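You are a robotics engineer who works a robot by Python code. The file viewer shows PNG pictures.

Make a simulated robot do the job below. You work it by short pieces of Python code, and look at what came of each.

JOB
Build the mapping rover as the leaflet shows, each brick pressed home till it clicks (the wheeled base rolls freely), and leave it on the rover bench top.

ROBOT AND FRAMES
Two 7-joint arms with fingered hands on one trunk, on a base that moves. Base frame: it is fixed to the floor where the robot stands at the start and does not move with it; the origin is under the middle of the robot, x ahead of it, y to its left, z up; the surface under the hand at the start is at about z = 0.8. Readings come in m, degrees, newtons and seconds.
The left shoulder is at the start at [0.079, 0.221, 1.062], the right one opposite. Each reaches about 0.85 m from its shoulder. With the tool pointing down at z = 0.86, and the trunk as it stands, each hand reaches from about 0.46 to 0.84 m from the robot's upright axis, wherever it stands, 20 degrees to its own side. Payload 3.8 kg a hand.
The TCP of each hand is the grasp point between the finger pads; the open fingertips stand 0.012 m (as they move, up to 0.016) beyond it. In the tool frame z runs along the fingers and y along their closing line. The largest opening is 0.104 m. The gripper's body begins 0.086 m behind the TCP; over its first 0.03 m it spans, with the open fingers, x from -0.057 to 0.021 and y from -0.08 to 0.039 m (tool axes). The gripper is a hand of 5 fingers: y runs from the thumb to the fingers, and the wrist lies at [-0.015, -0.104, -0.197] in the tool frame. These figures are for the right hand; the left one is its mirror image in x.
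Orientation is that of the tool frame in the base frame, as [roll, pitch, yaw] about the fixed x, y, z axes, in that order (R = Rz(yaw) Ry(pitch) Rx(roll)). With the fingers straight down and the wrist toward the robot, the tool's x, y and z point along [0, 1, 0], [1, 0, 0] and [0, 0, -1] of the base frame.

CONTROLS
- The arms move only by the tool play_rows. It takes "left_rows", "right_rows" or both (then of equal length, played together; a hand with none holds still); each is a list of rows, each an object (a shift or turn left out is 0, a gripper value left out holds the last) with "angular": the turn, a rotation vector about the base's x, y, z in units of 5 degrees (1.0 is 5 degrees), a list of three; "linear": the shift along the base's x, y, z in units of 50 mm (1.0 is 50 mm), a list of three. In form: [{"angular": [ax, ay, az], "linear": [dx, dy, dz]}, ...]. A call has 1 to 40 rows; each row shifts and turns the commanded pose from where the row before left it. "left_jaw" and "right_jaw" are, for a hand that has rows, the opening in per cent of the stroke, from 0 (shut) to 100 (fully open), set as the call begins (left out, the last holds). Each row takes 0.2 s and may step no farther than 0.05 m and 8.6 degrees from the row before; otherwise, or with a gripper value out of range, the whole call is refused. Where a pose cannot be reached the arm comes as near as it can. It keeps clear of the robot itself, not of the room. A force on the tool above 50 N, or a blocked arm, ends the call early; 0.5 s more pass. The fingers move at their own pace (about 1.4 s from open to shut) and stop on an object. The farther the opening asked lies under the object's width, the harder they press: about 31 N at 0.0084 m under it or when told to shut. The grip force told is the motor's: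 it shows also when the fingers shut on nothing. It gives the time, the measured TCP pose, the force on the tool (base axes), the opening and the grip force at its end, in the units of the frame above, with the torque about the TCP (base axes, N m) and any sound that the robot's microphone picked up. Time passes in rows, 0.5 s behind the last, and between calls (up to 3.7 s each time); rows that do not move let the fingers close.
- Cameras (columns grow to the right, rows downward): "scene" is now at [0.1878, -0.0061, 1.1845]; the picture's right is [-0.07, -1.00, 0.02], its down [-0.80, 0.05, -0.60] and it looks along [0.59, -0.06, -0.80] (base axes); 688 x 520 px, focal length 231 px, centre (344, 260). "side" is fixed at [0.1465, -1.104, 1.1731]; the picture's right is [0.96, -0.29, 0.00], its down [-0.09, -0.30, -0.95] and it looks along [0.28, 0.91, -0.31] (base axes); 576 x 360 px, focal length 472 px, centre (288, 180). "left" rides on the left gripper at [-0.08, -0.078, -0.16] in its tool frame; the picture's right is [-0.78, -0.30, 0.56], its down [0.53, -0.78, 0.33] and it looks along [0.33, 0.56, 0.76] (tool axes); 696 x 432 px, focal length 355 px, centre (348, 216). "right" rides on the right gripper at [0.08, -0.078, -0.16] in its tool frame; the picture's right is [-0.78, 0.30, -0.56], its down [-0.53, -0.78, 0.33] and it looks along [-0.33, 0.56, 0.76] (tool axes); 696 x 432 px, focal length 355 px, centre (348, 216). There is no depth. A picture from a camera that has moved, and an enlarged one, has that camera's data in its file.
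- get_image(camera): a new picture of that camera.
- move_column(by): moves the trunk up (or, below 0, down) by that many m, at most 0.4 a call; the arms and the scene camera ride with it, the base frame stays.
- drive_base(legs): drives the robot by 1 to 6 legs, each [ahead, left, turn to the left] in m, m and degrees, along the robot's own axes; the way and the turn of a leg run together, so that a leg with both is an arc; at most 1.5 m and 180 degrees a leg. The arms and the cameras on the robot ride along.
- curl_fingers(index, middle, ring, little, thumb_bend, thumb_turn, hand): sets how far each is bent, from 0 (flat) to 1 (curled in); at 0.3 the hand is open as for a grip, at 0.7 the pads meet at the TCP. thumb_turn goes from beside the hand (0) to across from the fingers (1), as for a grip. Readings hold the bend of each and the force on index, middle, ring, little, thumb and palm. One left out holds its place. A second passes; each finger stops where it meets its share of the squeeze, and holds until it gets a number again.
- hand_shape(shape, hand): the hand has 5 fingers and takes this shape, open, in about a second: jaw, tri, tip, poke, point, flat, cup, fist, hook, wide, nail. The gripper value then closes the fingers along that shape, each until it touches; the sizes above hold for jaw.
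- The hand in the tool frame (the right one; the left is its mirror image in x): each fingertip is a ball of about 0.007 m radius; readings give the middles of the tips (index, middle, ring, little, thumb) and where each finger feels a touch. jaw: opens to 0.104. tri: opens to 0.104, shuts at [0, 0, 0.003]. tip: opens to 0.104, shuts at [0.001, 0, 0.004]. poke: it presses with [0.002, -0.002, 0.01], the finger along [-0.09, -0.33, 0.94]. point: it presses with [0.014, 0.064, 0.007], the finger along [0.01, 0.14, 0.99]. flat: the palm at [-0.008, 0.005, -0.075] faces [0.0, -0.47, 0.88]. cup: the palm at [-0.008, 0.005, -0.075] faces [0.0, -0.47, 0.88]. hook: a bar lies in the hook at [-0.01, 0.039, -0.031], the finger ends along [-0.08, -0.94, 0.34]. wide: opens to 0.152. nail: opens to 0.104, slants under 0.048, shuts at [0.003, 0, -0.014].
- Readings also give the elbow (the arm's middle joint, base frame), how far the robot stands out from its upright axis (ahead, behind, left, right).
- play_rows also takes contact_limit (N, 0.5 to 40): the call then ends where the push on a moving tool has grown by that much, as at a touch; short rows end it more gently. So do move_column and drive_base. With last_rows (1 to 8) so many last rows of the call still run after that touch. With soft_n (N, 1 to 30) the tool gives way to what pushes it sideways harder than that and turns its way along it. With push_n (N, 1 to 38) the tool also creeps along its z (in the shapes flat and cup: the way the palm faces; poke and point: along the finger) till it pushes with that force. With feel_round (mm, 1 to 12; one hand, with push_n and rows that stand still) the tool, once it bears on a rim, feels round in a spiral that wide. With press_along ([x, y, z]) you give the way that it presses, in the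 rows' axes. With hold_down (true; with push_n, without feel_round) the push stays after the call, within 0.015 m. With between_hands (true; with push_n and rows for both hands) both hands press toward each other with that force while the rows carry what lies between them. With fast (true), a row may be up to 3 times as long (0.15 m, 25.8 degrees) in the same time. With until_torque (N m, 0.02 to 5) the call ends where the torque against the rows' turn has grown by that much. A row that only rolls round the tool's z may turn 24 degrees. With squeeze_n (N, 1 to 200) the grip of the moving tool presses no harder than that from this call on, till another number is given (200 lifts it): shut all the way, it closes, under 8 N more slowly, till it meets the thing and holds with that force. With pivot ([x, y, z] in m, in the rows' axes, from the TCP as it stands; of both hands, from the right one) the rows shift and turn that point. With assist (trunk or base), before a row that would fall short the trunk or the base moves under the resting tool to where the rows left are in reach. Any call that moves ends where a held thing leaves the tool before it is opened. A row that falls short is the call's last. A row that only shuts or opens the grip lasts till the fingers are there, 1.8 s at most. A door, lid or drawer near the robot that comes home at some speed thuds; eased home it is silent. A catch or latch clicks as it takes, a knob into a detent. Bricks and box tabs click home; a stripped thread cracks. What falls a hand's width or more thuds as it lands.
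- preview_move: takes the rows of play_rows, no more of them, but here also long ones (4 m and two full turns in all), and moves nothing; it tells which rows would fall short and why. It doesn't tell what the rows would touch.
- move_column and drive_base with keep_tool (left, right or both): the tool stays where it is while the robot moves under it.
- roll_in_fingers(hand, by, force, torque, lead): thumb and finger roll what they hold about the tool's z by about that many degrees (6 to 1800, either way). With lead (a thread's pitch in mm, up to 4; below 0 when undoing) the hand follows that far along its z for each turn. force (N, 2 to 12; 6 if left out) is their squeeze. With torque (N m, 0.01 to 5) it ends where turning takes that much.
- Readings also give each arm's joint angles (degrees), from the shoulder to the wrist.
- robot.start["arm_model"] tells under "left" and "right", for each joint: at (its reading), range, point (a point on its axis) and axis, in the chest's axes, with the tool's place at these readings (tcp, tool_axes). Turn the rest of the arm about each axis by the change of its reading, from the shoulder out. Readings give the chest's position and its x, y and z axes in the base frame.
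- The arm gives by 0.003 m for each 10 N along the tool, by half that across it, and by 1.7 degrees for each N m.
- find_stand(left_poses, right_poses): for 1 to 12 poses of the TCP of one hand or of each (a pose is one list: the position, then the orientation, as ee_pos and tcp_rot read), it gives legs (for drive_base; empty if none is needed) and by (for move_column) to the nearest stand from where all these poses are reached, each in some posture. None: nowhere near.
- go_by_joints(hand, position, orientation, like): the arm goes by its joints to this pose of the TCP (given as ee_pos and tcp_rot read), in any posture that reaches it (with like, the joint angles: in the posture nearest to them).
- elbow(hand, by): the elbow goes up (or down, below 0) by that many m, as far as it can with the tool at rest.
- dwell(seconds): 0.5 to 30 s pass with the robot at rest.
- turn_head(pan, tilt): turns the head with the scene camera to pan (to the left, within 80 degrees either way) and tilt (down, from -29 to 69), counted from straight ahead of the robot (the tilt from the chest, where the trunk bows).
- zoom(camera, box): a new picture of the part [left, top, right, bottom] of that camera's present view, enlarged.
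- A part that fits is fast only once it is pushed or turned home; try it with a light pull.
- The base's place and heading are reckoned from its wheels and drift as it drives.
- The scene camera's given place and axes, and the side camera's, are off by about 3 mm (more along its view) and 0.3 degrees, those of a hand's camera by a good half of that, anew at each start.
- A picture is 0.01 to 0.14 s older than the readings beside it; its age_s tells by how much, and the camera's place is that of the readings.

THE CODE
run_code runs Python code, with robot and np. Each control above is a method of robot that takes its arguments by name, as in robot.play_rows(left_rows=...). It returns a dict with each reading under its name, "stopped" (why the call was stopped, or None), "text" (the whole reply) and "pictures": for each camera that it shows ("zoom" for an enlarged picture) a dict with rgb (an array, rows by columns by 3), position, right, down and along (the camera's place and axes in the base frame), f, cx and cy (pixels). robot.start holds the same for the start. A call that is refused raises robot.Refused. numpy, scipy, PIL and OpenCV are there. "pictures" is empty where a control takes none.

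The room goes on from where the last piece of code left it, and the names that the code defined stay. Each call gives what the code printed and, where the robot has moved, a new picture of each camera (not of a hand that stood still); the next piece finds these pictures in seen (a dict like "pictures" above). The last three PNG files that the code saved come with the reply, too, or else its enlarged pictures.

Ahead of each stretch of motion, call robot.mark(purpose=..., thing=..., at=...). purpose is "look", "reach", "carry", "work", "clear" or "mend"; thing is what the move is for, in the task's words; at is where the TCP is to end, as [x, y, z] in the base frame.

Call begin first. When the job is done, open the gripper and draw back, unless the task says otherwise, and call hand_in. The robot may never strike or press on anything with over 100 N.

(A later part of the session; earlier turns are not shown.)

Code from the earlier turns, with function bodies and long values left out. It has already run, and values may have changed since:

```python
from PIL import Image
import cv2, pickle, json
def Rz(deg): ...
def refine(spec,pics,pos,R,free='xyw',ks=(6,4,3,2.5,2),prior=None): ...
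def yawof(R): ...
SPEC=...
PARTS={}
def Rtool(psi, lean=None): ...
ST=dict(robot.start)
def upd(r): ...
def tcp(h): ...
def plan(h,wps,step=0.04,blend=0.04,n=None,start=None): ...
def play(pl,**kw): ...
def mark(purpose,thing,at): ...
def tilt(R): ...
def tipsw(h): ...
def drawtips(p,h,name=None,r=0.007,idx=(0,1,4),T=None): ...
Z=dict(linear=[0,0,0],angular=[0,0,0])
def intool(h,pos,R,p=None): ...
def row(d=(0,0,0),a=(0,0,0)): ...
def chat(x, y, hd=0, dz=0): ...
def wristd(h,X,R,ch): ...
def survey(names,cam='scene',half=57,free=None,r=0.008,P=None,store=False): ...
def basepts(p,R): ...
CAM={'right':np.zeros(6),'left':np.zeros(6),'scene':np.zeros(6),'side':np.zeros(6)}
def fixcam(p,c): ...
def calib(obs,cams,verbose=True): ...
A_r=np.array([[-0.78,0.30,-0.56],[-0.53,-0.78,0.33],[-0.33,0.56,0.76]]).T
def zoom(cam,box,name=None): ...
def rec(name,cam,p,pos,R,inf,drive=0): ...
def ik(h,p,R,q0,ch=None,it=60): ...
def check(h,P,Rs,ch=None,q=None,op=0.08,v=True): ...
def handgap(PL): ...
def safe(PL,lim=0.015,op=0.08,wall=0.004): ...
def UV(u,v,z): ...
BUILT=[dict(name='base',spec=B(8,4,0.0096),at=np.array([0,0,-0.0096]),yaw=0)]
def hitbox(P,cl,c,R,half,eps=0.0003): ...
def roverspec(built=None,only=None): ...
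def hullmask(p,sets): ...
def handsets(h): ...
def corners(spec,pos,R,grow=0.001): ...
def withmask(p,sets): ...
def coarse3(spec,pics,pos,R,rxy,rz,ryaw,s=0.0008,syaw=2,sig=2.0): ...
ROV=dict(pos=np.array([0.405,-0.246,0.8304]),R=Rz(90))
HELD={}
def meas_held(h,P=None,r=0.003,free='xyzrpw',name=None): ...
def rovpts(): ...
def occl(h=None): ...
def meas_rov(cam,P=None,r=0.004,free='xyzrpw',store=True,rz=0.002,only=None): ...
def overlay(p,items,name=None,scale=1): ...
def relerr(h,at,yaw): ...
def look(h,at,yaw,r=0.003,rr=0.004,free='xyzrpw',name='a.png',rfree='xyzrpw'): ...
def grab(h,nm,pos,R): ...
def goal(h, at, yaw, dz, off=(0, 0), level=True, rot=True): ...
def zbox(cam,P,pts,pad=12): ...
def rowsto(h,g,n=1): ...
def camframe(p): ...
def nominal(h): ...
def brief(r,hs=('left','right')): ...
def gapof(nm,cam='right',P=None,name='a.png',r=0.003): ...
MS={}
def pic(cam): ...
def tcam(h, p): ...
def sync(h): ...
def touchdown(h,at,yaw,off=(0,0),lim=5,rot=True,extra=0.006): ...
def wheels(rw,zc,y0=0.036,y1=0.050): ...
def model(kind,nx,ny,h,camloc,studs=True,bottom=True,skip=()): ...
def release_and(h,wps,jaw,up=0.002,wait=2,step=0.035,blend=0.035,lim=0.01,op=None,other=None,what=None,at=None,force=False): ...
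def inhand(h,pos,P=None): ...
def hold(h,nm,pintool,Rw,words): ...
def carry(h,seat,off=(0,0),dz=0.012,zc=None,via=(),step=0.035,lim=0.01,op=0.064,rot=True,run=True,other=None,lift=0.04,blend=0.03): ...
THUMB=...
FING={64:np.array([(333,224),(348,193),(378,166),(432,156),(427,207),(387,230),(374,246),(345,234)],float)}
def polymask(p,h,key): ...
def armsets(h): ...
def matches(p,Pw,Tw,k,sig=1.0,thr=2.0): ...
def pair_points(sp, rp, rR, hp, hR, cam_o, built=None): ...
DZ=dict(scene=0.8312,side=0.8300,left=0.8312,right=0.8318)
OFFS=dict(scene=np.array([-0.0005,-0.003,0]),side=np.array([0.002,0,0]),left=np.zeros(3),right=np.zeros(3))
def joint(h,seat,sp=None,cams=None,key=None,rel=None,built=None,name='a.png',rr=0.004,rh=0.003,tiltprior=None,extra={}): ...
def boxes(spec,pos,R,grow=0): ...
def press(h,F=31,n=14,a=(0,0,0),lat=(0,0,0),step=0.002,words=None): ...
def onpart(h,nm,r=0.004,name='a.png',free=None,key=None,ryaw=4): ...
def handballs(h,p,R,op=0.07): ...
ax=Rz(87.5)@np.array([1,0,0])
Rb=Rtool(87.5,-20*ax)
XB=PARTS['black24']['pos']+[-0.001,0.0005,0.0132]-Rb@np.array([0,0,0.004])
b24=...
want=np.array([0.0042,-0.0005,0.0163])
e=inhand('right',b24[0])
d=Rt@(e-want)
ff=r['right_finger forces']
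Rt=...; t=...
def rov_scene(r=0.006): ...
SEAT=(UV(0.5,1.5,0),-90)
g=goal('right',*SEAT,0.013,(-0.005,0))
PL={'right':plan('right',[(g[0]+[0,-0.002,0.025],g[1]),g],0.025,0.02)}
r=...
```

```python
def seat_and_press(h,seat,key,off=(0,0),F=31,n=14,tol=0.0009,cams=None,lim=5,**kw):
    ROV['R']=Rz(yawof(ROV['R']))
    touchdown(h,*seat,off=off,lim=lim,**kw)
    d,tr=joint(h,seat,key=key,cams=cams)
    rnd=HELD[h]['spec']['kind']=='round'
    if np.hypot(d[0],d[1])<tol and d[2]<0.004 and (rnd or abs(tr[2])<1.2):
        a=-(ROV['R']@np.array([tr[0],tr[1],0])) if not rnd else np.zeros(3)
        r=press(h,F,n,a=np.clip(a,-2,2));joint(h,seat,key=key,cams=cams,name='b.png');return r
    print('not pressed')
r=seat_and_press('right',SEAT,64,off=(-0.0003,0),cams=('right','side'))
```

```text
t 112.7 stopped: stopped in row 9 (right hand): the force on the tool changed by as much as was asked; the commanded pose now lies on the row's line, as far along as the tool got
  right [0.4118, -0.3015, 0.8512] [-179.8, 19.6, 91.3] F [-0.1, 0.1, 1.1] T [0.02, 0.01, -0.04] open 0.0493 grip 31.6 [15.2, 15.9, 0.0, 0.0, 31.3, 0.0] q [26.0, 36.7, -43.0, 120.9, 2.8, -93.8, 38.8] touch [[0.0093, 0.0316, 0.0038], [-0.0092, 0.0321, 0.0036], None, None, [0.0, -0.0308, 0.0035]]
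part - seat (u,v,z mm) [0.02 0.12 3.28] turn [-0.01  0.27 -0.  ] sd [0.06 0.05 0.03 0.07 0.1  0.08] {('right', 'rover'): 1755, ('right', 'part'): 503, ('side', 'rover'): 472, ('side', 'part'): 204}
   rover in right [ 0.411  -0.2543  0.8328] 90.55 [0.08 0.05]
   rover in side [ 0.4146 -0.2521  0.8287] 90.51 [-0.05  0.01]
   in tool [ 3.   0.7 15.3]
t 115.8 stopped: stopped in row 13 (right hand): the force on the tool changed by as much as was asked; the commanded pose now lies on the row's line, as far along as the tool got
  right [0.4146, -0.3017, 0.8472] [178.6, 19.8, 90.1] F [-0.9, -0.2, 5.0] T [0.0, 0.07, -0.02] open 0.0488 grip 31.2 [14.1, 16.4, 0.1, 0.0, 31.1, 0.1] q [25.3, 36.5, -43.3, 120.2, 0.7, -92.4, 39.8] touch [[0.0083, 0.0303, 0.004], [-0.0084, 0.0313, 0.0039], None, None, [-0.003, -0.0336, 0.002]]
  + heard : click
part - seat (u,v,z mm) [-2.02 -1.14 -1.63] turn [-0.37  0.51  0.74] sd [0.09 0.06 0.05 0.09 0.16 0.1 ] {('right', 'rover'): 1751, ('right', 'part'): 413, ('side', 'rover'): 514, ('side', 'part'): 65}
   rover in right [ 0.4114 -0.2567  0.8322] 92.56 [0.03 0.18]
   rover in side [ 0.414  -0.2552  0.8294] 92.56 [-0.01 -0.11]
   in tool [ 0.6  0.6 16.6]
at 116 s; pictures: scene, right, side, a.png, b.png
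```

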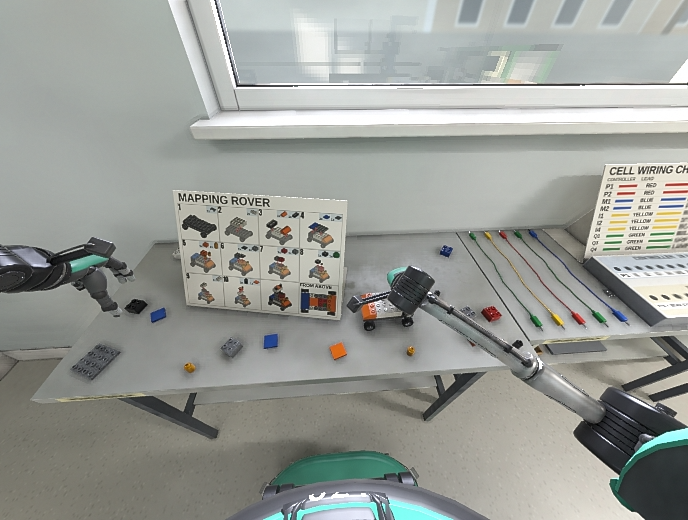

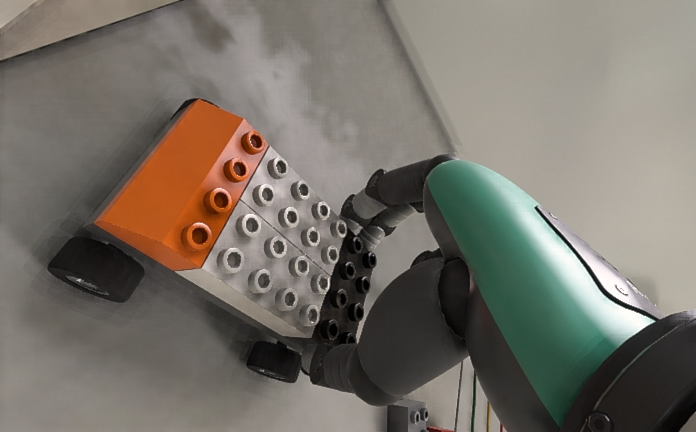

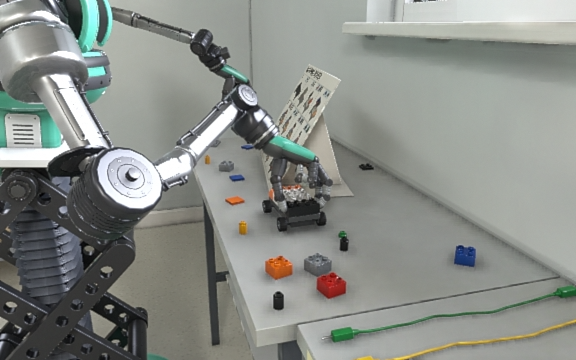

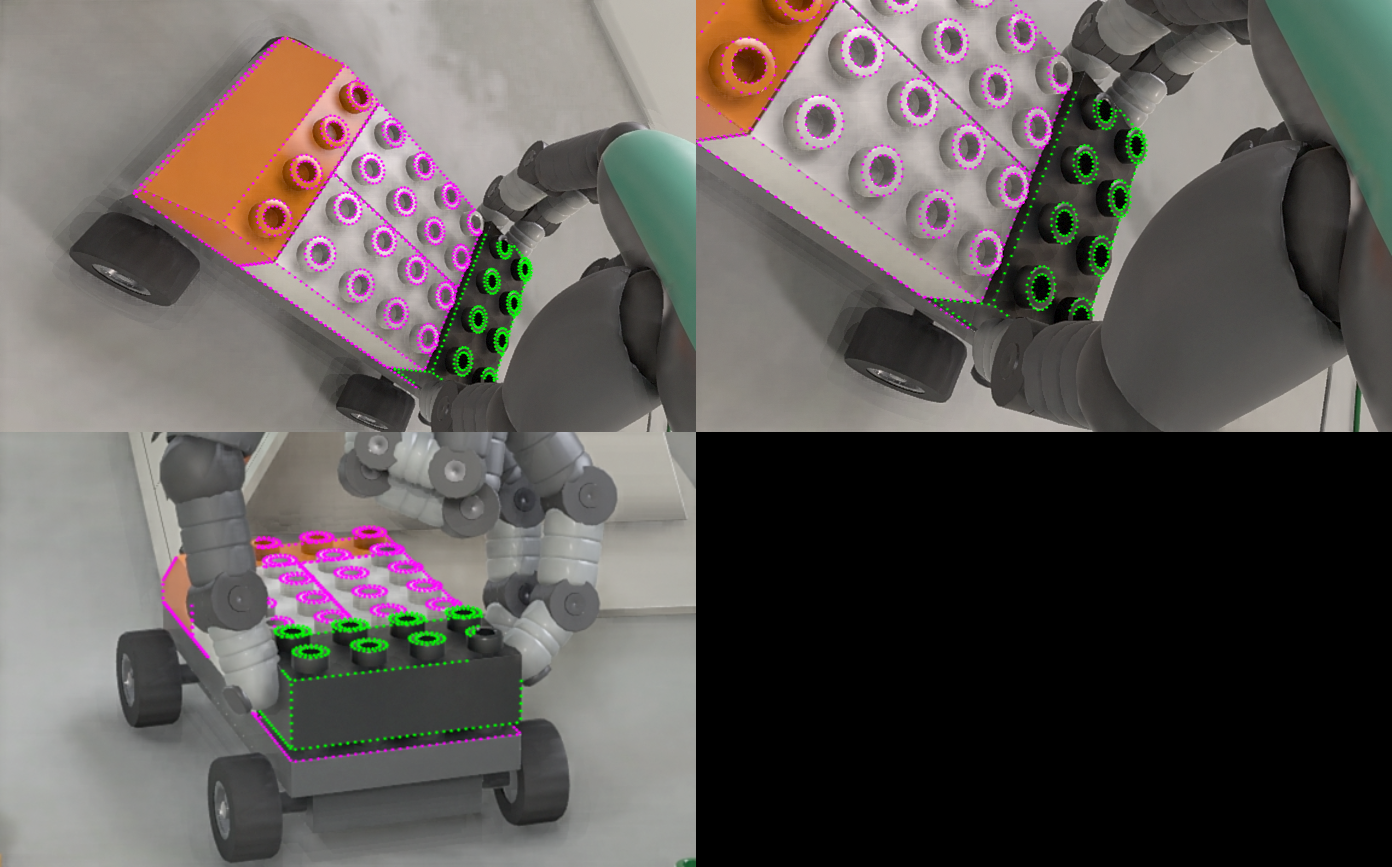

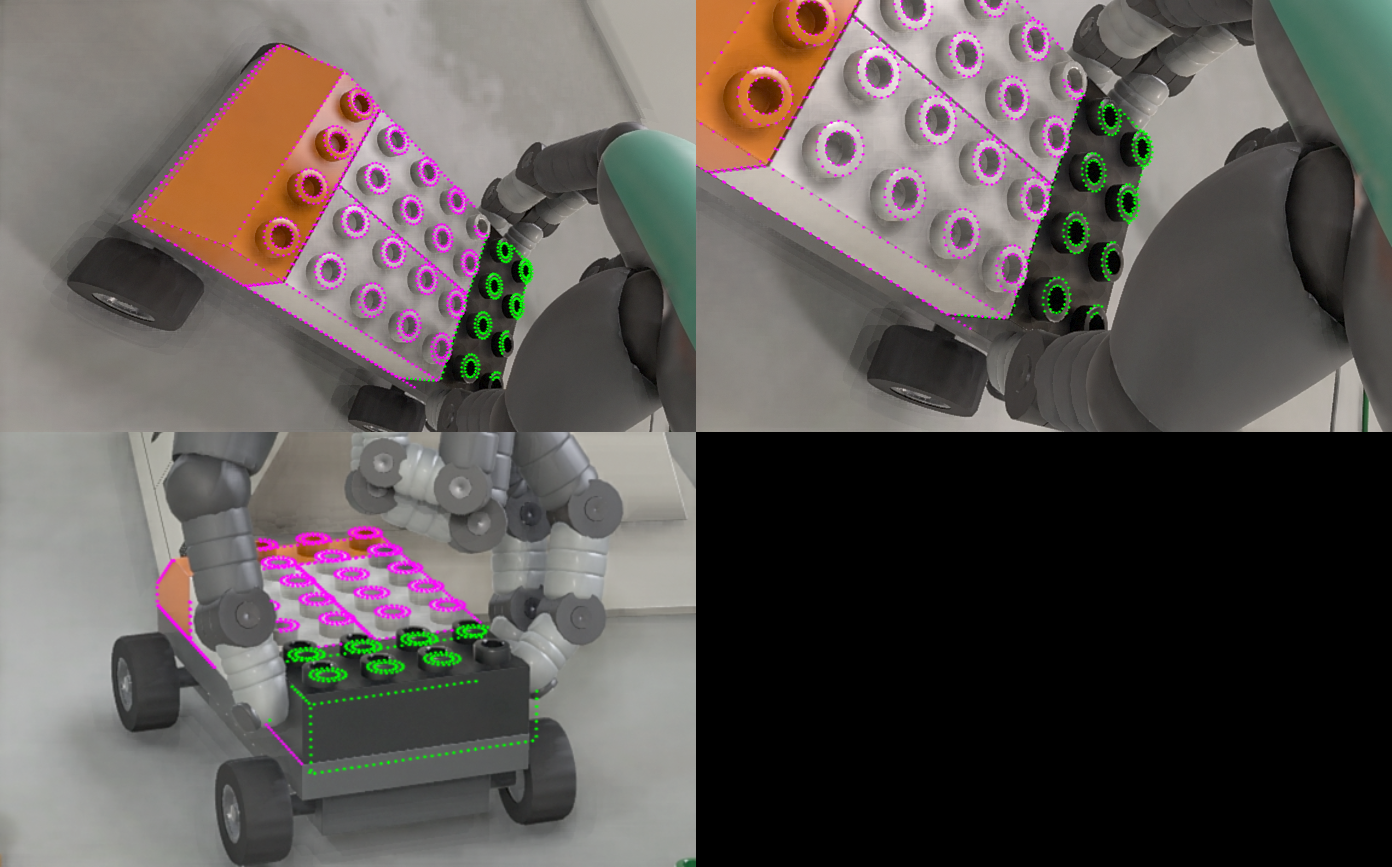

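```python
BUILT.append(dict(name='black24',spec=SPEC['w24'],at=SEAT[0],yaw=-90));SEAT_B=SEAT
bt=onpart('left','btile1',name=None);bk=onpart('left','black22',name=None)
PARTS['btile1'].update(pos=bt[0],yaw=yawof(bt[1]));PARTS['black22'].update(pos=np.r_[bk[0][:2],0.8],yaw=yawof(bk[1]))
t,Rt=tcp('right');X=PARTS['btile1']['pos']
r=release_and('right',[(t+[0,0.008,0.05],None),([0.43,-0.42,0.92],Rtool(20)),([0.42,-0.53,0.92],Rtool(40))],78,up=0.003,
   other=('left',[(X+[0,0,0.07],Rtool(PARTS['btile1']['yaw'])),(X+[0,0,0.021],None)],45),what=('reach','blue 2x2 tile'),at=X+[0,0,0.021])
if r:
    joint('right',SEAT_B,sp=SPEC['w24'],cams=('scene','side'),rel=(SEAT_B[0],Rz(-90)),built=BUILT[:-1],rh=0,name='b.png')
    bt=onpart('left','btile1');print(ST['left_fingertips'])
```

```text
left btile1 [0.4424 0.3356 0.8   ] yaw 30.5 in tool [ -4.2  25.3 129.2] inl 0.36
left black22 [0.4702 0.4023 0.797 ] yaw -15.0 in tool [ 49.   74.3 132.1] inl 0.8
right rows 12 leaf (0.094, 8, 2) wall (0.256, 6) sill 0.25 ikerr 0.0001 q [  6.  65.   6.  98.  88. -70. -38.]
left rows 12 leaf (0.072, 0, 10) wall (0.245, 5) sill 0.271 ikerr 0.0001 q [ 19.  74. -32. 101.  36. -56.  65.]
hand gap 0.347
['every row is in reach']
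SAFE
t 119.7 stopped: None
  right [0.4215, -0.5286, 0.9183] [-179.8, -0.2, 130.3] F [-0.3, -0.9, -0.2] T [-0.02, 0.0, -0.02] open 0.0806 grip 0.1 [0.0, 0.0, 0.1, 0.1, 0.0, 0.1] q [6.9, 64.1, 6.0, 97.4, 87.1, -70.6, -38.1] touch None
  left [0.4436, 0.3347, 0.8213] [179.7, 0.0, 120.5] F [-0.2, 0.5, 0.3] T [0.01, 0.01, 0.01] open 0.0469 grip 0.0 [0.0, 0.0, 0.1, 0.1, 0.0, 0.0] q [18.3, 74.3, -32.0, 101.8, 36.0, -55.4, 65.8] touch None
part - seat (u,v,z mm) [-0.05 -0.02  0.14] turn [ 0.03  0.34 -0.07] sd [0.09 0.06 0.05 0.08 0.13 0.11] {('scene', 'rover'): 923, ('scene', 'part'): 227, ('side', 'rover'): 685, ('side', 'part'): 223}
   rover in scene [ 0.4128 -0.2596  0.829 ] 92.73 [ 0.05 -0.08]
   rover in side [ 0.4146 -0.2534  0.8287] 92.54 [-0.   -0.17]
left btile1 [0.4432 0.3363 0.8   ] yaw 29.5 in tool [ 1.1 -0.2 20.3] inl 0.26
[[-0.0085, 0.031, 0.0041], [0.0085, 0.0302, 0.004], [0.0256, -0.0069, -0.0552], [0.0359, -0.008, -0.0623], [0.0, -0.0306, 0.0029]]
at 120 s; pictures: scene, right, left, side, b.png, a.png
```

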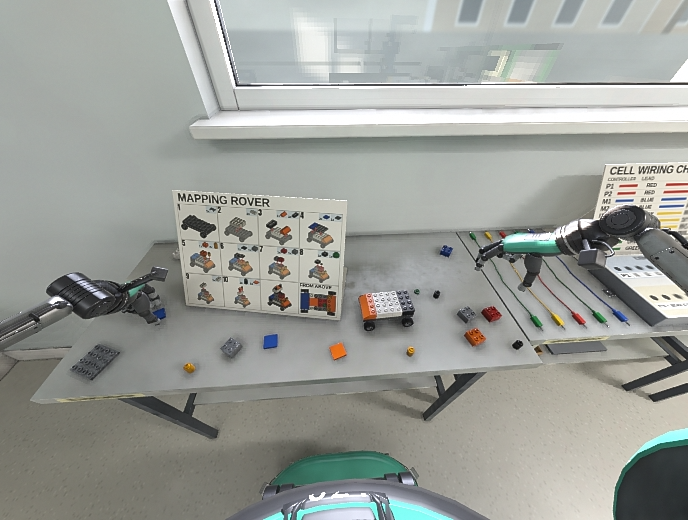

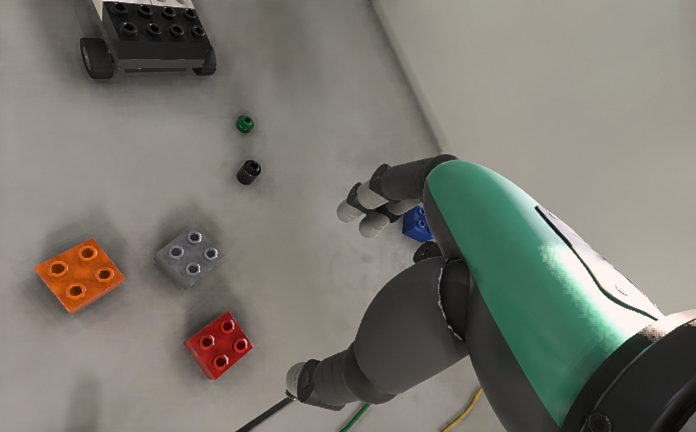

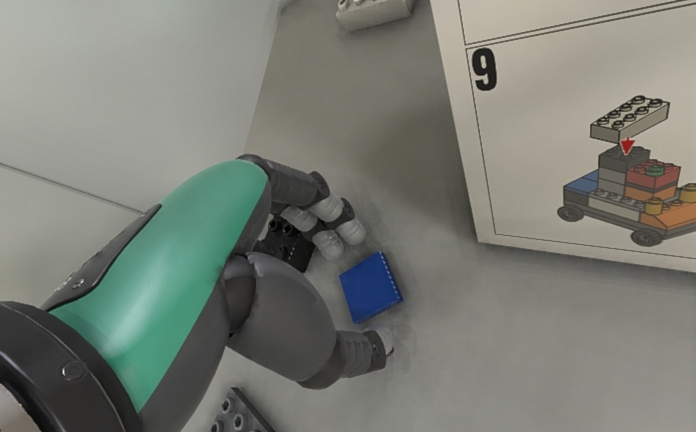

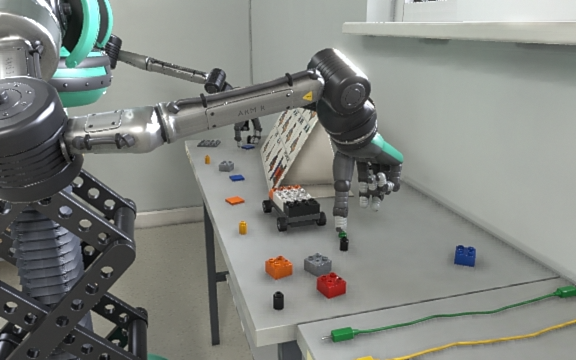

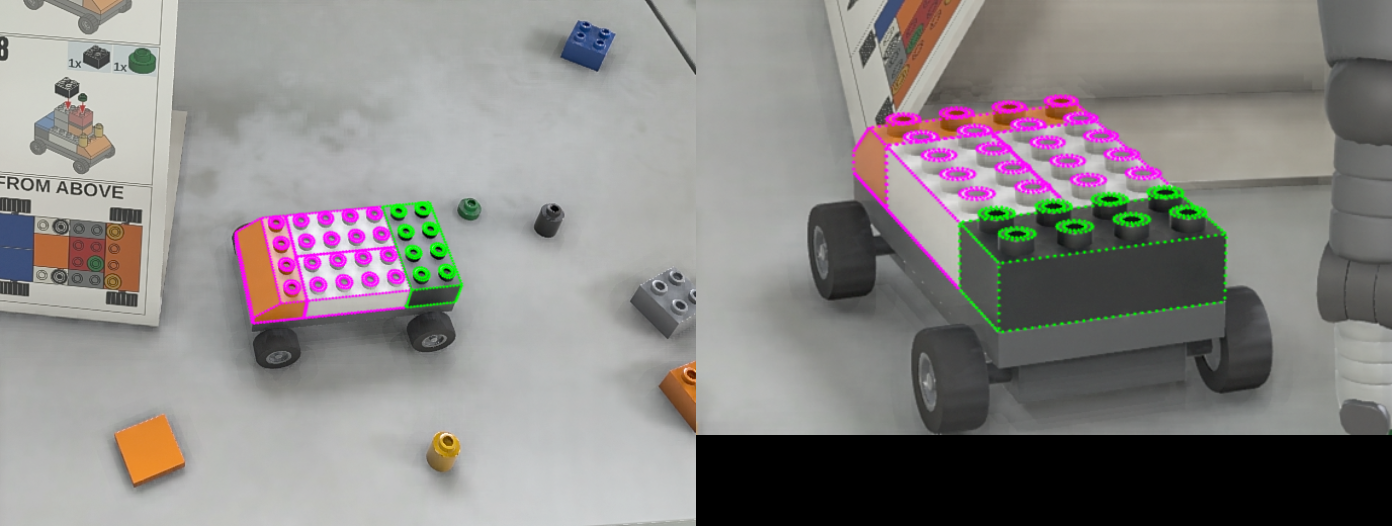

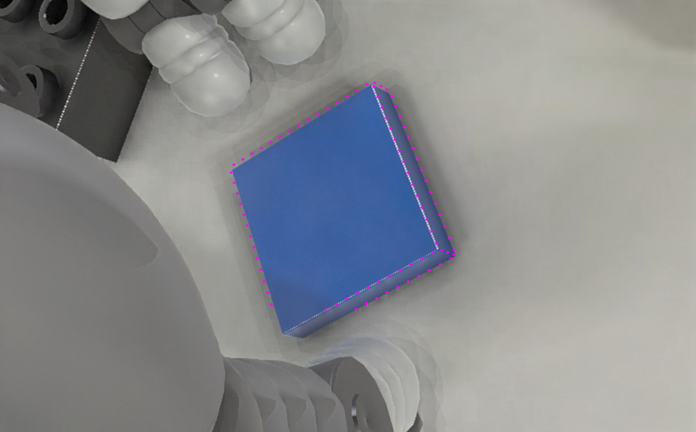

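```python
A_l=np.array([[-0.775,-0.295,0.558],[0.535,-0.777,0.332],[0.336,0.556,0.76]]).T
print('old shift in tool',A_l@CAM['left'][:3])
CAM['left']=np.r_[A_l.T@np.array([0,0,-2.2]),0,0,0];MS.pop(('left','tri'),None)
bt=onpart('left','btile1',free='xyzw',key=None);print(MS[('left','tri')])
# same mount as the right hand's, mirrored, before its own correction
raw_r=np.mean(list(MS[('right','tri')].values()),0)-A_r@CAM['right'][:3];print('right raw mount',raw_r)
```

```text
old shift in tool [-0.3229  0.3443 -1.4868]
left btile1 [0.4429 0.3375 0.7978] yaw 29.9 in tool [ 2.8  0.7 23.5] inl 0.6
{119.7: array([-0.0793, -0.0794, -0.1609])}
right raw mount [ 0.7536 -2.7666  0.4891]
at 120 s; pictures: a.png
```

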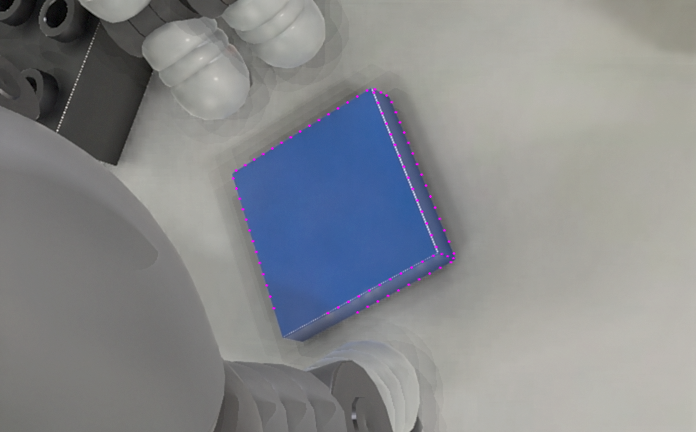

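```python
t,Rt=tcp('left');d=Rt@np.array([0.002,0.0005,0]);mark('reach','blue 2x2 tile',np.r_[(t+d)[:2],0.812])
r=upd(robot.play_rows(left_rows=[row(d+[0,0,-0.004],[0,0,-0.5]),row([0,0,-0.002])]+[row([0,0,-0.001])]*9,contact_limit=2));brief(r,['left'])
PARTS['btile1']['pos']=bt[0];bt=onpart('left','btile1',free='xyzw');print(MS[('left','tri')],r['left_fingertips'])
Psd=pic('side');z=zbox('side',Psd,[tcp('left')[0]],6);Image.fromarray(cv2.resize(drawtips(z,'left'),None,fx=2,fy=2)).save('b.png')
```

```text
t 121.7 stopped: stopped in row 7 (left hand): the force on the tool changed by as much as was asked; the commanded pose now lies on the row's line, as far along as the tool got
  left [0.4426, 0.3374, 0.8119] [179.8, 0.0, 119.8] F [-0.2, 0.1, 0.6] T [0.02, -0.03, 0.02] open 0.047 grip 0.0 [0.0, 0.7, 0.0, 0.0, 0.3, 0.0] q [17.8, 73.7, -32.4, 100.7, 35.4, -54.0, 65.4] touch [None, [0.0126, 0.0292, 0.0118], None, None, None]
left btile1 [0.4435 0.338  0.7988] yaw 30.0 in tool [ 0.5  0.5 13.8] inl 0.8
{119.7: array([-0.0793, -0.0794, -0.1609]), 121.7: array([-0.0801, -0.0785, -0.1623])} [[-0.0085, 0.031, 0.0041], [0.0085, 0.0302, 0.004], [0.0256, -0.0069, -0.0552], [0.0359, -0.008, -0.0623], [0.0003, -0.0314, 0.0025]]
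at 122 s; pictures: scene, left, side, a.png, b.png
```

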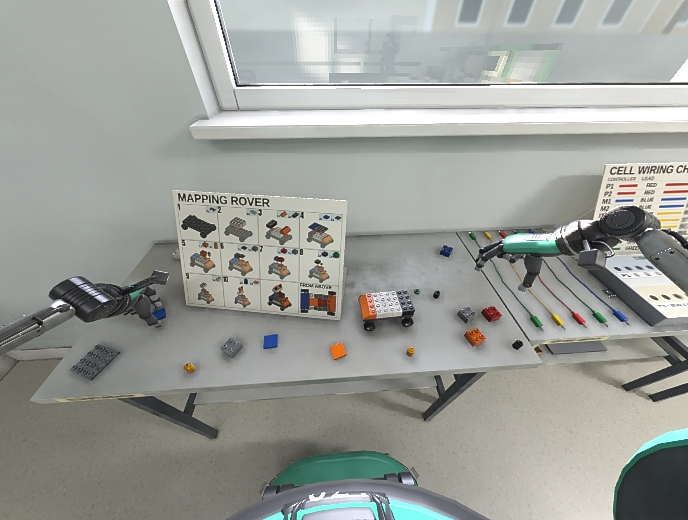

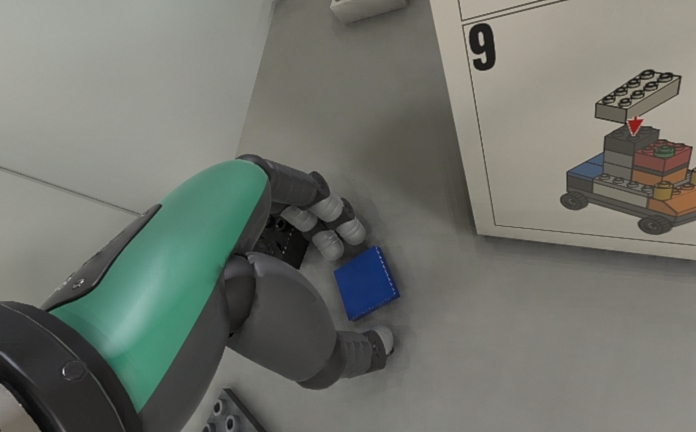

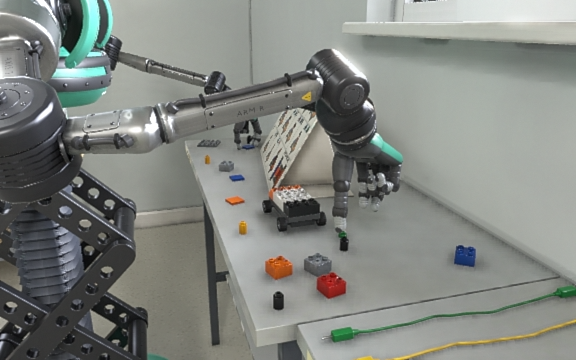

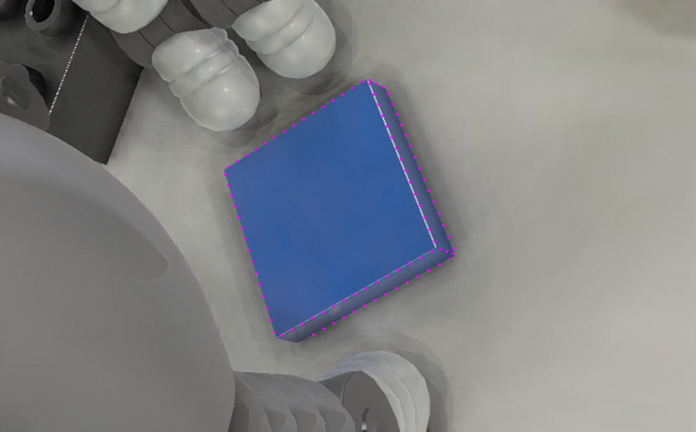

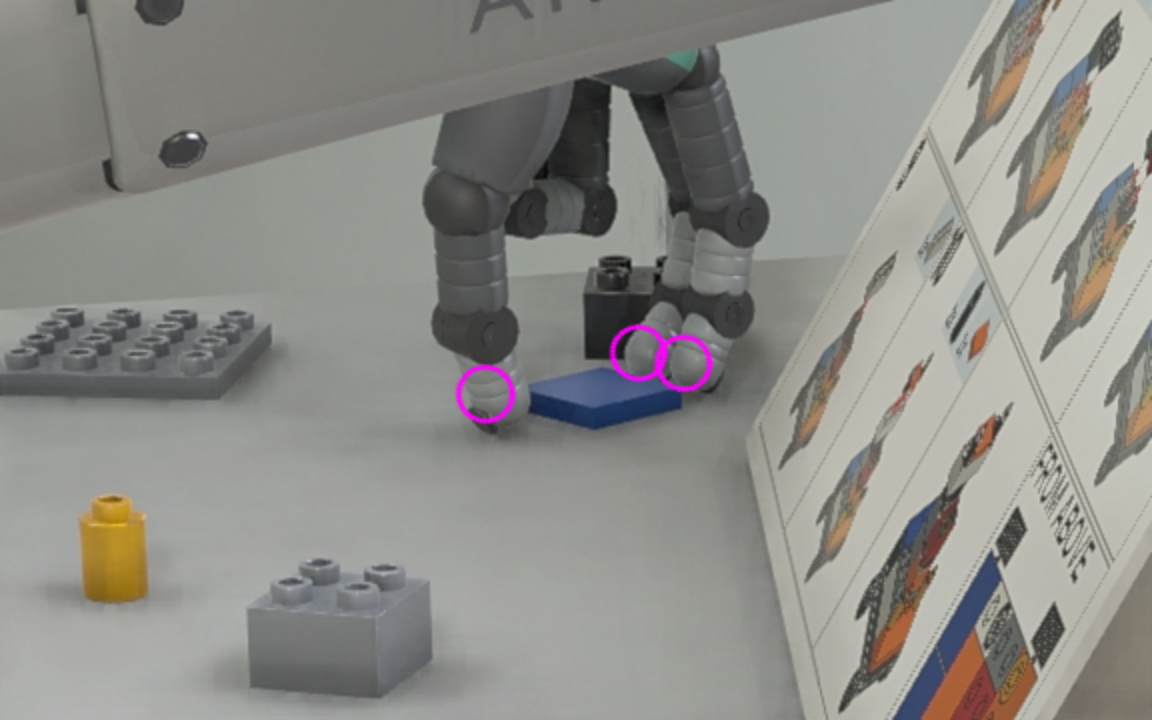

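```python
r=upd(robot.play_rows(left_rows=[Z]*5,left_jaw=0,squeeze_n=9));brief(r,['left']);print(r['left_fingertips'])
PARTS['btile1']['pos']=bt[0];bt=onpart('left','btile1',free='xyzw',name='a.png')
```

```text
t 123.2 stopped: None
  left [0.443, 0.3375, 0.8132] [179.8, 0.1, 120.0] F [0.5, 0.5, 2.7] T [0.01, 0.02, -0.01] open 0.0254 grip 4.5 [2.2, 2.6, 0.1, 0.0, 4.4, 0.1] q [17.8, 73.9, -32.3, 100.7, 35.7, -54.0, 65.3] touch [[-0.0096, 0.0136, 0.0063], [0.0087, 0.0127, 0.0074], None, None, [0.0008, -0.0189, 0.0073]]
  + left_mean force : [-0.02, -0.16, 1.68]
[[-0.0089, 0.0176, 0.0038], [0.0084, 0.0176, 0.0041], [0.0255, -0.0072, -0.0584], [0.0359, -0.0083, -0.0648], [0.0009, -0.0211, 0.0032]]
left btile1 [0.4405 0.3366 0.7991] yaw 31.6 in tool [ 0.3 -2.9 14.5] inl 0.49
at 123 s; pictures: scene, left, side, a.png
```

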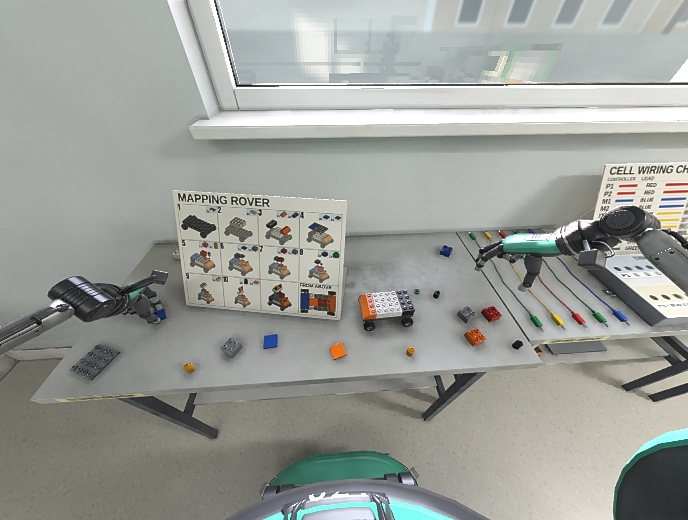

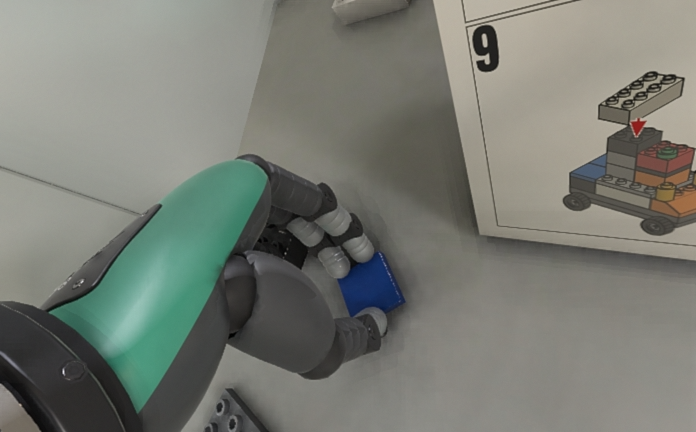

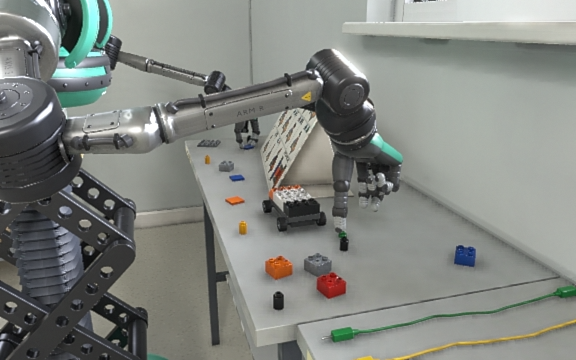

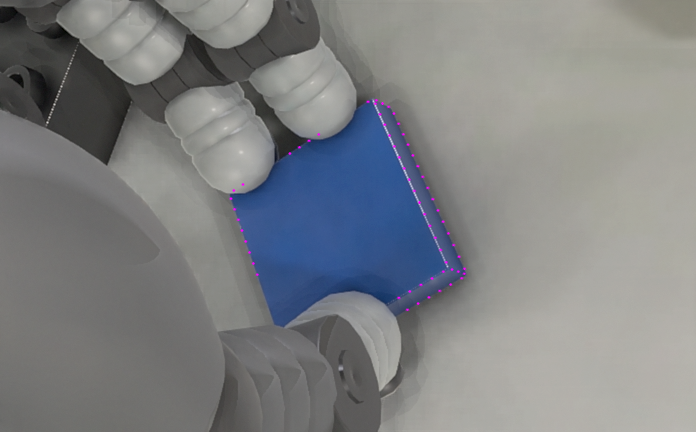

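```python
t,Rt=tcp('left');hold('left','btile1',inhand('left',bt[0]),bt[1],'blue 2x2 tile')
mark('carry','blue 2x2 tile',t+[0,0,0.012])
r=upd(robot.play_rows(left_rows=[row([0,0,0.004]),row([0,0,0.008])]));brief(r,['left']);print(r['left_fingertips'])
Psd=pic('side');z=zbox('side',Psd,[tcp('left')[0]],6);Image.fromarray(cv2.resize(drawtips(z,'left'),None,fx=2,fy=2)).save('b.png')
zz=zoom('left',[290,215,290+145,215+90+27],'a.png')
```

```text
t 124.2 stopped: None
  left [0.4426, 0.3352, 0.8229] [179.9, 0.0, 119.8] F [0.1, 0.3, 0.1] T [0.02, -0.03, 0.03] open 0.0193 grip 8.5 [0.3, 2.9, 0.0, 0.0, 2.9, 0.0] q [18.0, 75.0, -31.7, 102.0, 36.8, -54.8, 65.2] touch [None, [0.0056, 0.0139, 0.0114], None, None, [0.0049, -0.0185, 0.0109]]
[[-0.0082, 0.0134, 0.003], [0.0082, 0.0164, 0.0039], [0.0252, -0.0056, -0.0626], [0.0371, -0.0056, -0.0674], [0.0, -0.0167, 0.0019]]
at 124 s; pictures: scene, left, side, b.png, a.png
```

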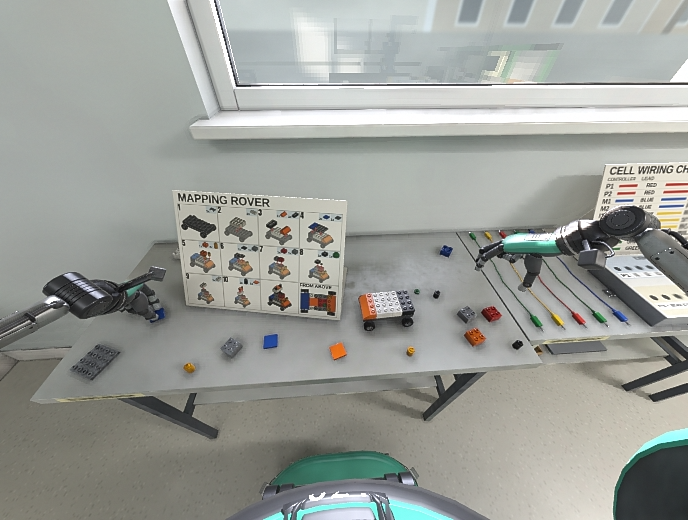

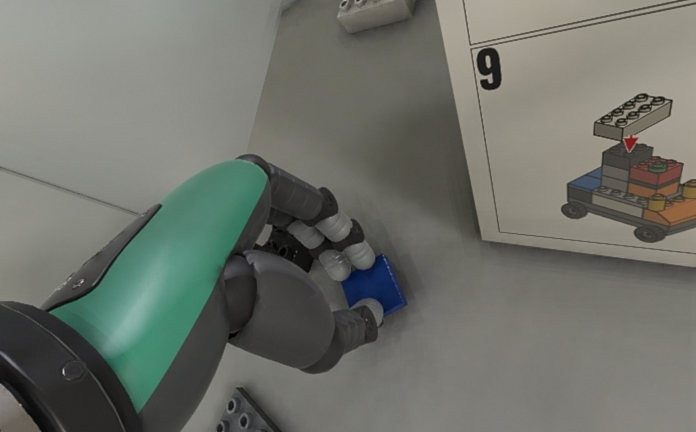

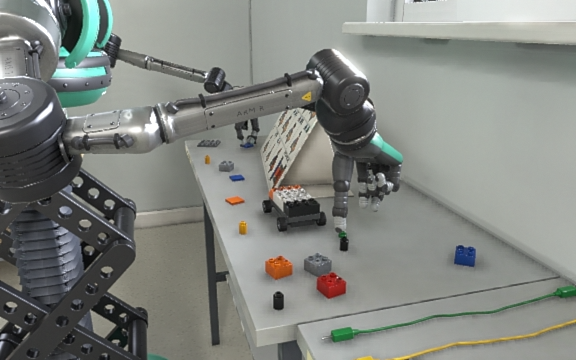

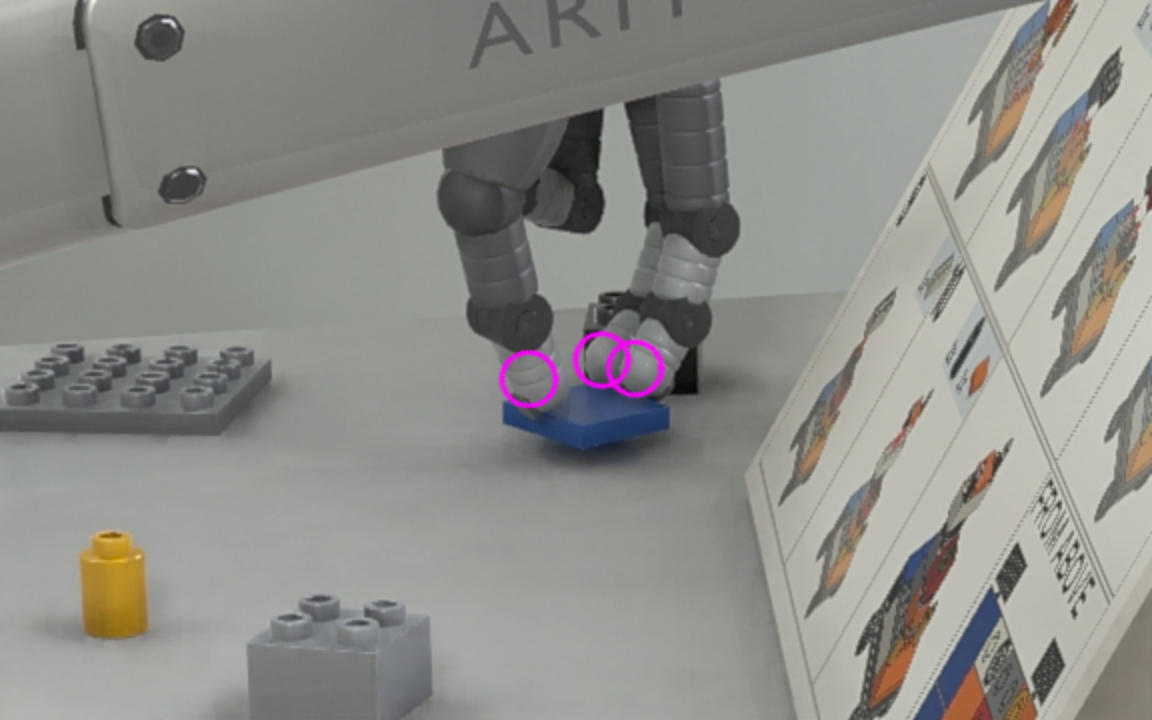

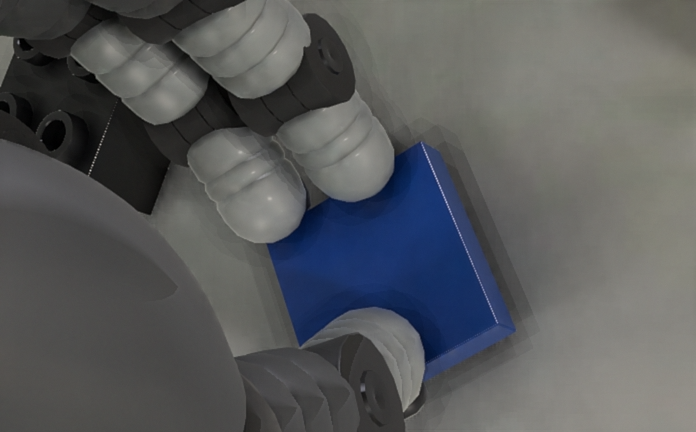

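```python
CAM['left']=np.r_[A_l.T@np.array([0,0,-4.0]),0,0,0];MS[('left','tri')]={k:v+[0,0,-0.0018] for k,v in MS[('left','tri')].items()}
THUMB[32]=696*np.array([1,0])+np.array([-1,1])*np.array([(250,253),(226,300),(230,345),(262,362),(305,377),(333,366),(350,355),(380,345),(388,322),(380,296),(358,298),(335,310),(322,285),(290,262)],float)
FING[32]=696*np.array([1,0])+np.array([-1,1])*np.array([(266,160),(320,180),(340,200),(365,228),(378,260),(366,272),(352,268),(342,284),(322,274),(310,250),(268,208)],float)
HELD['left']['p']=np.array([0.0005,-0.003,0.0172]);sync('left');P=pic('left');Hd=HELD['left']
z=zbox('left',P,corners(Hd['spec'],Hd['pos'],Hd['Rw']),10);z['mask']=polymask(z,'left',32)
pos,R=coarse3(Hd['spec'],[z],Hd['pos'],Hd['Rw'],0.003,0.003,4)
pos,R,inf=refine(Hd['spec'],[z],pos,R,'xyzrpw',ks=(8,6,4,3,2.5));print(pos,yawof(R),tilt(R),inf['inl'],inf['sd'],inhand('left',pos,P)*1000)
overlay(z,[(Hd['spec'],pos,R)],'a.png',1.5)
zs_=zbox('side',pic('side'),[tcp('left')[0]],6);p2,R2,inf=refine(Hd['spec'],[zs_],pos+[0.003,0,-0.001],R,'xz',ks=(6,4,3));print('side',p2,inf['inl'])
Image.fromarray(cv2.resize(np.asarray(zs_['rgb'])[120:260,200:400],None,fx=5,fy=5,interpolation=cv2.INTER_CUBIC)).save('b.png')
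```

```text
[0.4402 0.3347 0.8079] 30.259366595955242 [-0.12  0.51] 0.54 [0.1467 0.4385 0.6811 0.5526 0.5154 0.218 ] [ 0.3339 -3.4984 15.6252]
side [0.4451 0.3347 0.8053] 0.26
at 124 s; pictures: a.png, b.png
```

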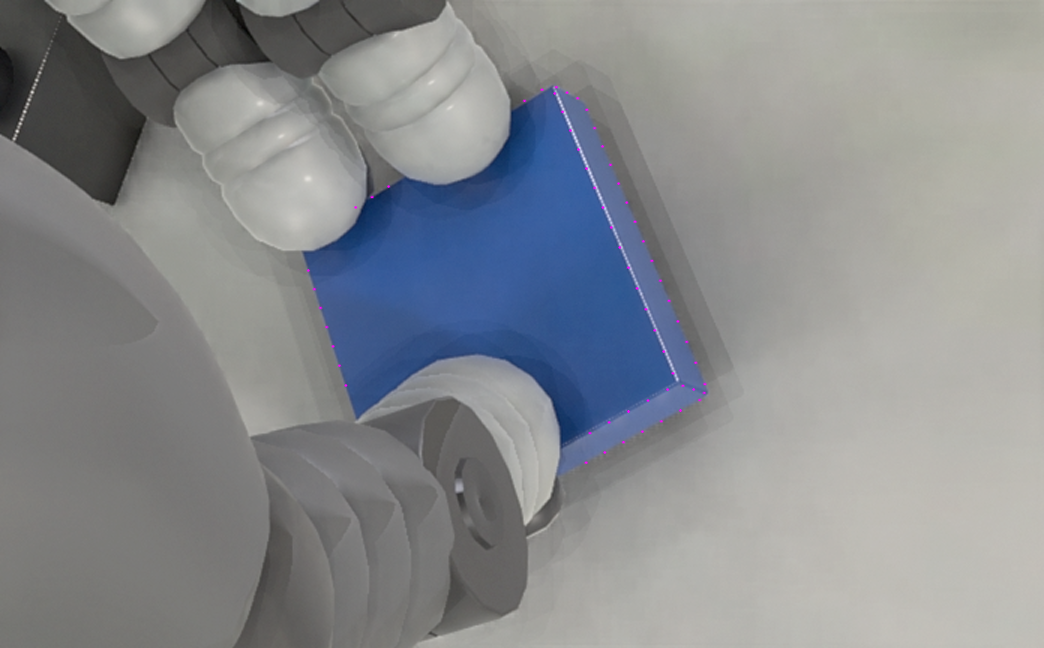

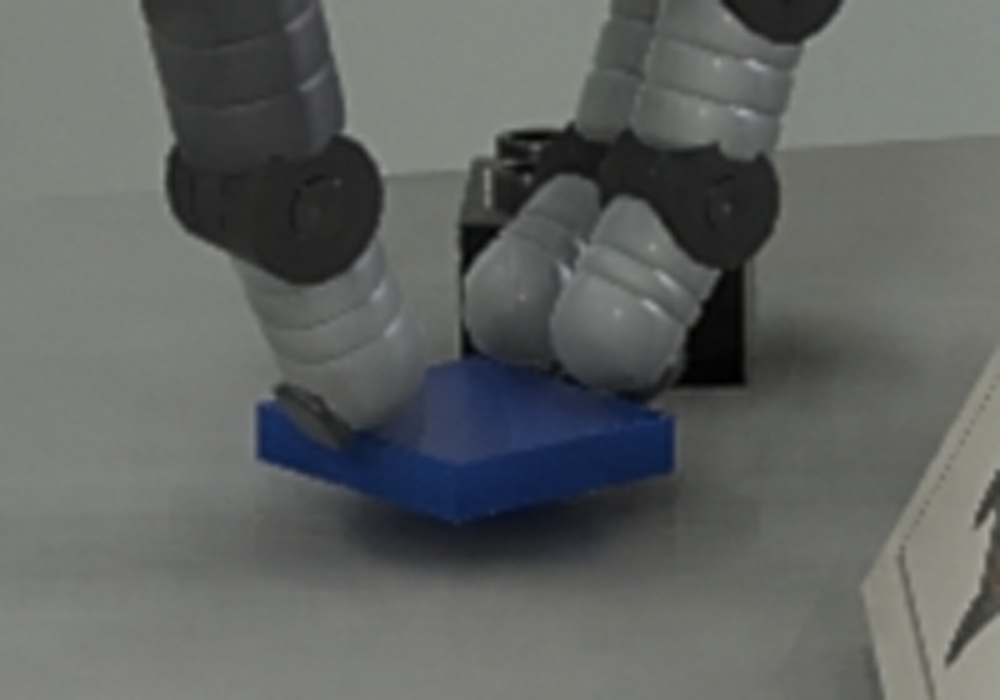

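```python
t,Rt=tcp('left');mark('mend','blue 2x2 tile',t+[0,0,-0.007])
r=upd(robot.play_rows(left_rows=[row([0,0,-0.003]),row([0,0,-0.002])]+[row([0,0,-0.001])]*5,contact_limit=1.5));brief(r,['left'])
mark('mend','blue 2x2 tile',t+[0,0,0.022])
r=upd(robot.play_rows(left_rows=[row([0,0,0.001]),Z,row([0,0,0.008]),row([0,0,0.012]),row([0,0,0.008])],left_jaw=45));HELD.pop('left');brief(r,['left'])
r=upd(robot.hand_shape(shape='nail',hand='left'));brief(r,['left']);print(r['left_fingertips'])
r=upd(robot.play_rows(left_rows=[Z],left_jaw=41));brief(r,['left']);print(r['left_fingertips'])
PARTS['btile1'].update(pos=np.r_[pos[:2],0.8],yaw=30.3);bt=onpart('left','btile1',free='xyzw');print(MS)
Psd=pic('side');z=zbox('side',Psd,[tcp('left')[0]],6);Image.fromarray(cv2.resize(drawtips(z,'left',idx=(0,4)),None,fx=2,fy=2)).save('b.png')
```

```text
t 125.9 stopped: stopped in row 6 (left hand): the force on the tool changed by as much as was asked; the commanded pose now lies on the row's line, as far along as the tool got
  left [0.4425, 0.3379, 0.8166] [179.8, 0.0, 119.8] F [0.0, 0.2, 1.5] T [0.0, 0.0, -0.03] open 0.0185 grip 9.2 [0.6, 4.2, 0.1, 0.0, 4.5, 0.0] q [17.6, 74.5, -31.9, 101.4, 36.1, -54.2, 65.4] touch [[-0.0053, 0.0117, 0.0108], [0.0045, 0.0139, 0.0107], None, None, [0.0048, -0.0165, 0.0093]]
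t 127.3 stopped: None
  left [0.4434, 0.3384, 0.8466] [179.8, 0.0, 119.8] F [0.5, 0.5, 0.2] T [-0.01, 0.03, 0.01] open 0.047 grip 0.0 [0.0, 0.0, 0.0, 0.0, 0.0, 0.1] q [18.4, 77.6, -30.3, 104.0, 39.8, -56.3, 64.5] touch None
t 128.2 stopped: None
  left [0.4434, 0.3384, 0.8463] [179.8, 0.0, 119.8] F [0.4, 0.3, 0.1] T [0.0, -0.01, -0.01] open 0.0986 grip 0.0 [0.0, 0.1, 0.1, 0.2, 0.0, 0.0] q [18.5, 77.5, -30.3, 103.9, 39.8, -56.3, 64.5] touch None
[[-0.0015, 0.0585, 0.0013], [0.0094, -0.0026, -0.0443], [0.0253, -0.0066, -0.0563], [0.0355, -0.008, -0.0616], [-0.0002, -0.0579, 0.002]]
t 130.0 stopped: None
  left [0.4434, 0.3384, 0.8462] [179.8, 0.0, 119.8] F [0.2, 0.1, -0.2] T [0.03, 0.0, -0.02] open 0.0414 grip 0.0 [0.0, 0.0, 0.1, 0.0, 0.0, 0.1] q [18.5, 77.5, -30.3, 103.9, 39.8, -56.3, 64.5] touch None
  + left_mean force : [0.05, -0.22, -0.09]
[[-0.0014, 0.0271, -0.0131], [0.0085, -0.0039, -0.0486], [0.0253, -0.0066, -0.0563], [0.0355, -0.008, -0.0616], [-0.0008, -0.0295, -0.0134]]
left btile1 [0.4416 0.3361 0.8017] yaw 31.8 in tool [-1.  -2.9 44.4] inl 0.77
{('right', 'tri'): {63.9: array([ 0.0806, -0.0752, -0.1612]), 70.7: array([ 0.0784, -0.0723, -0.1626]), 72.8: array([ 0.0808, -0.0732, -0.1622]), 76.1: array([ 0.0792, -0.0746, -0.1605]), 82.1: array([ 0.0814, -0.0757, -0.1626]), 83.8: array([ 0.0806, -0.0756, -0.1616]), 87.1: array([ 0.0808, -0.0751, -0.1625]), 89.3: array([ 0.0807, -0.0747, -0.1614]), 92.6: array([ 0.0816, -0.075 , -0.1626]), 99.4: array([ 0.0803, -0.0733, -0.161 ]), 101.5: array([ 0.0796, -0.0747, -0.1615]), 108.2: array([ 0.0802, -0.0751, -0.1618]), 110.4: array([ 0.0813, -0.0745, -0.1622]), 112.7: array([ 0.0818, -0.0757, -0.1628]), 115.8: array([ 0.0809, -0.0755, -0.1612])}, ('left', 'tri'): {119.7: array([-0.0793, -0.0794, -0.1627]), 121.7: array([-0.0801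, -0.0785, -0.1641]), 123.2: array([-0.0794, -0.0786, -0.164 ]), 124.2: array([-0.079 , -0.0774, -0.1644])}, ('left', 'nail'): {130.0: array([-0.0805, -0.0779, -0.1652])}}
at 130 s; pictures: scene, left, side, a.png, b.png
```

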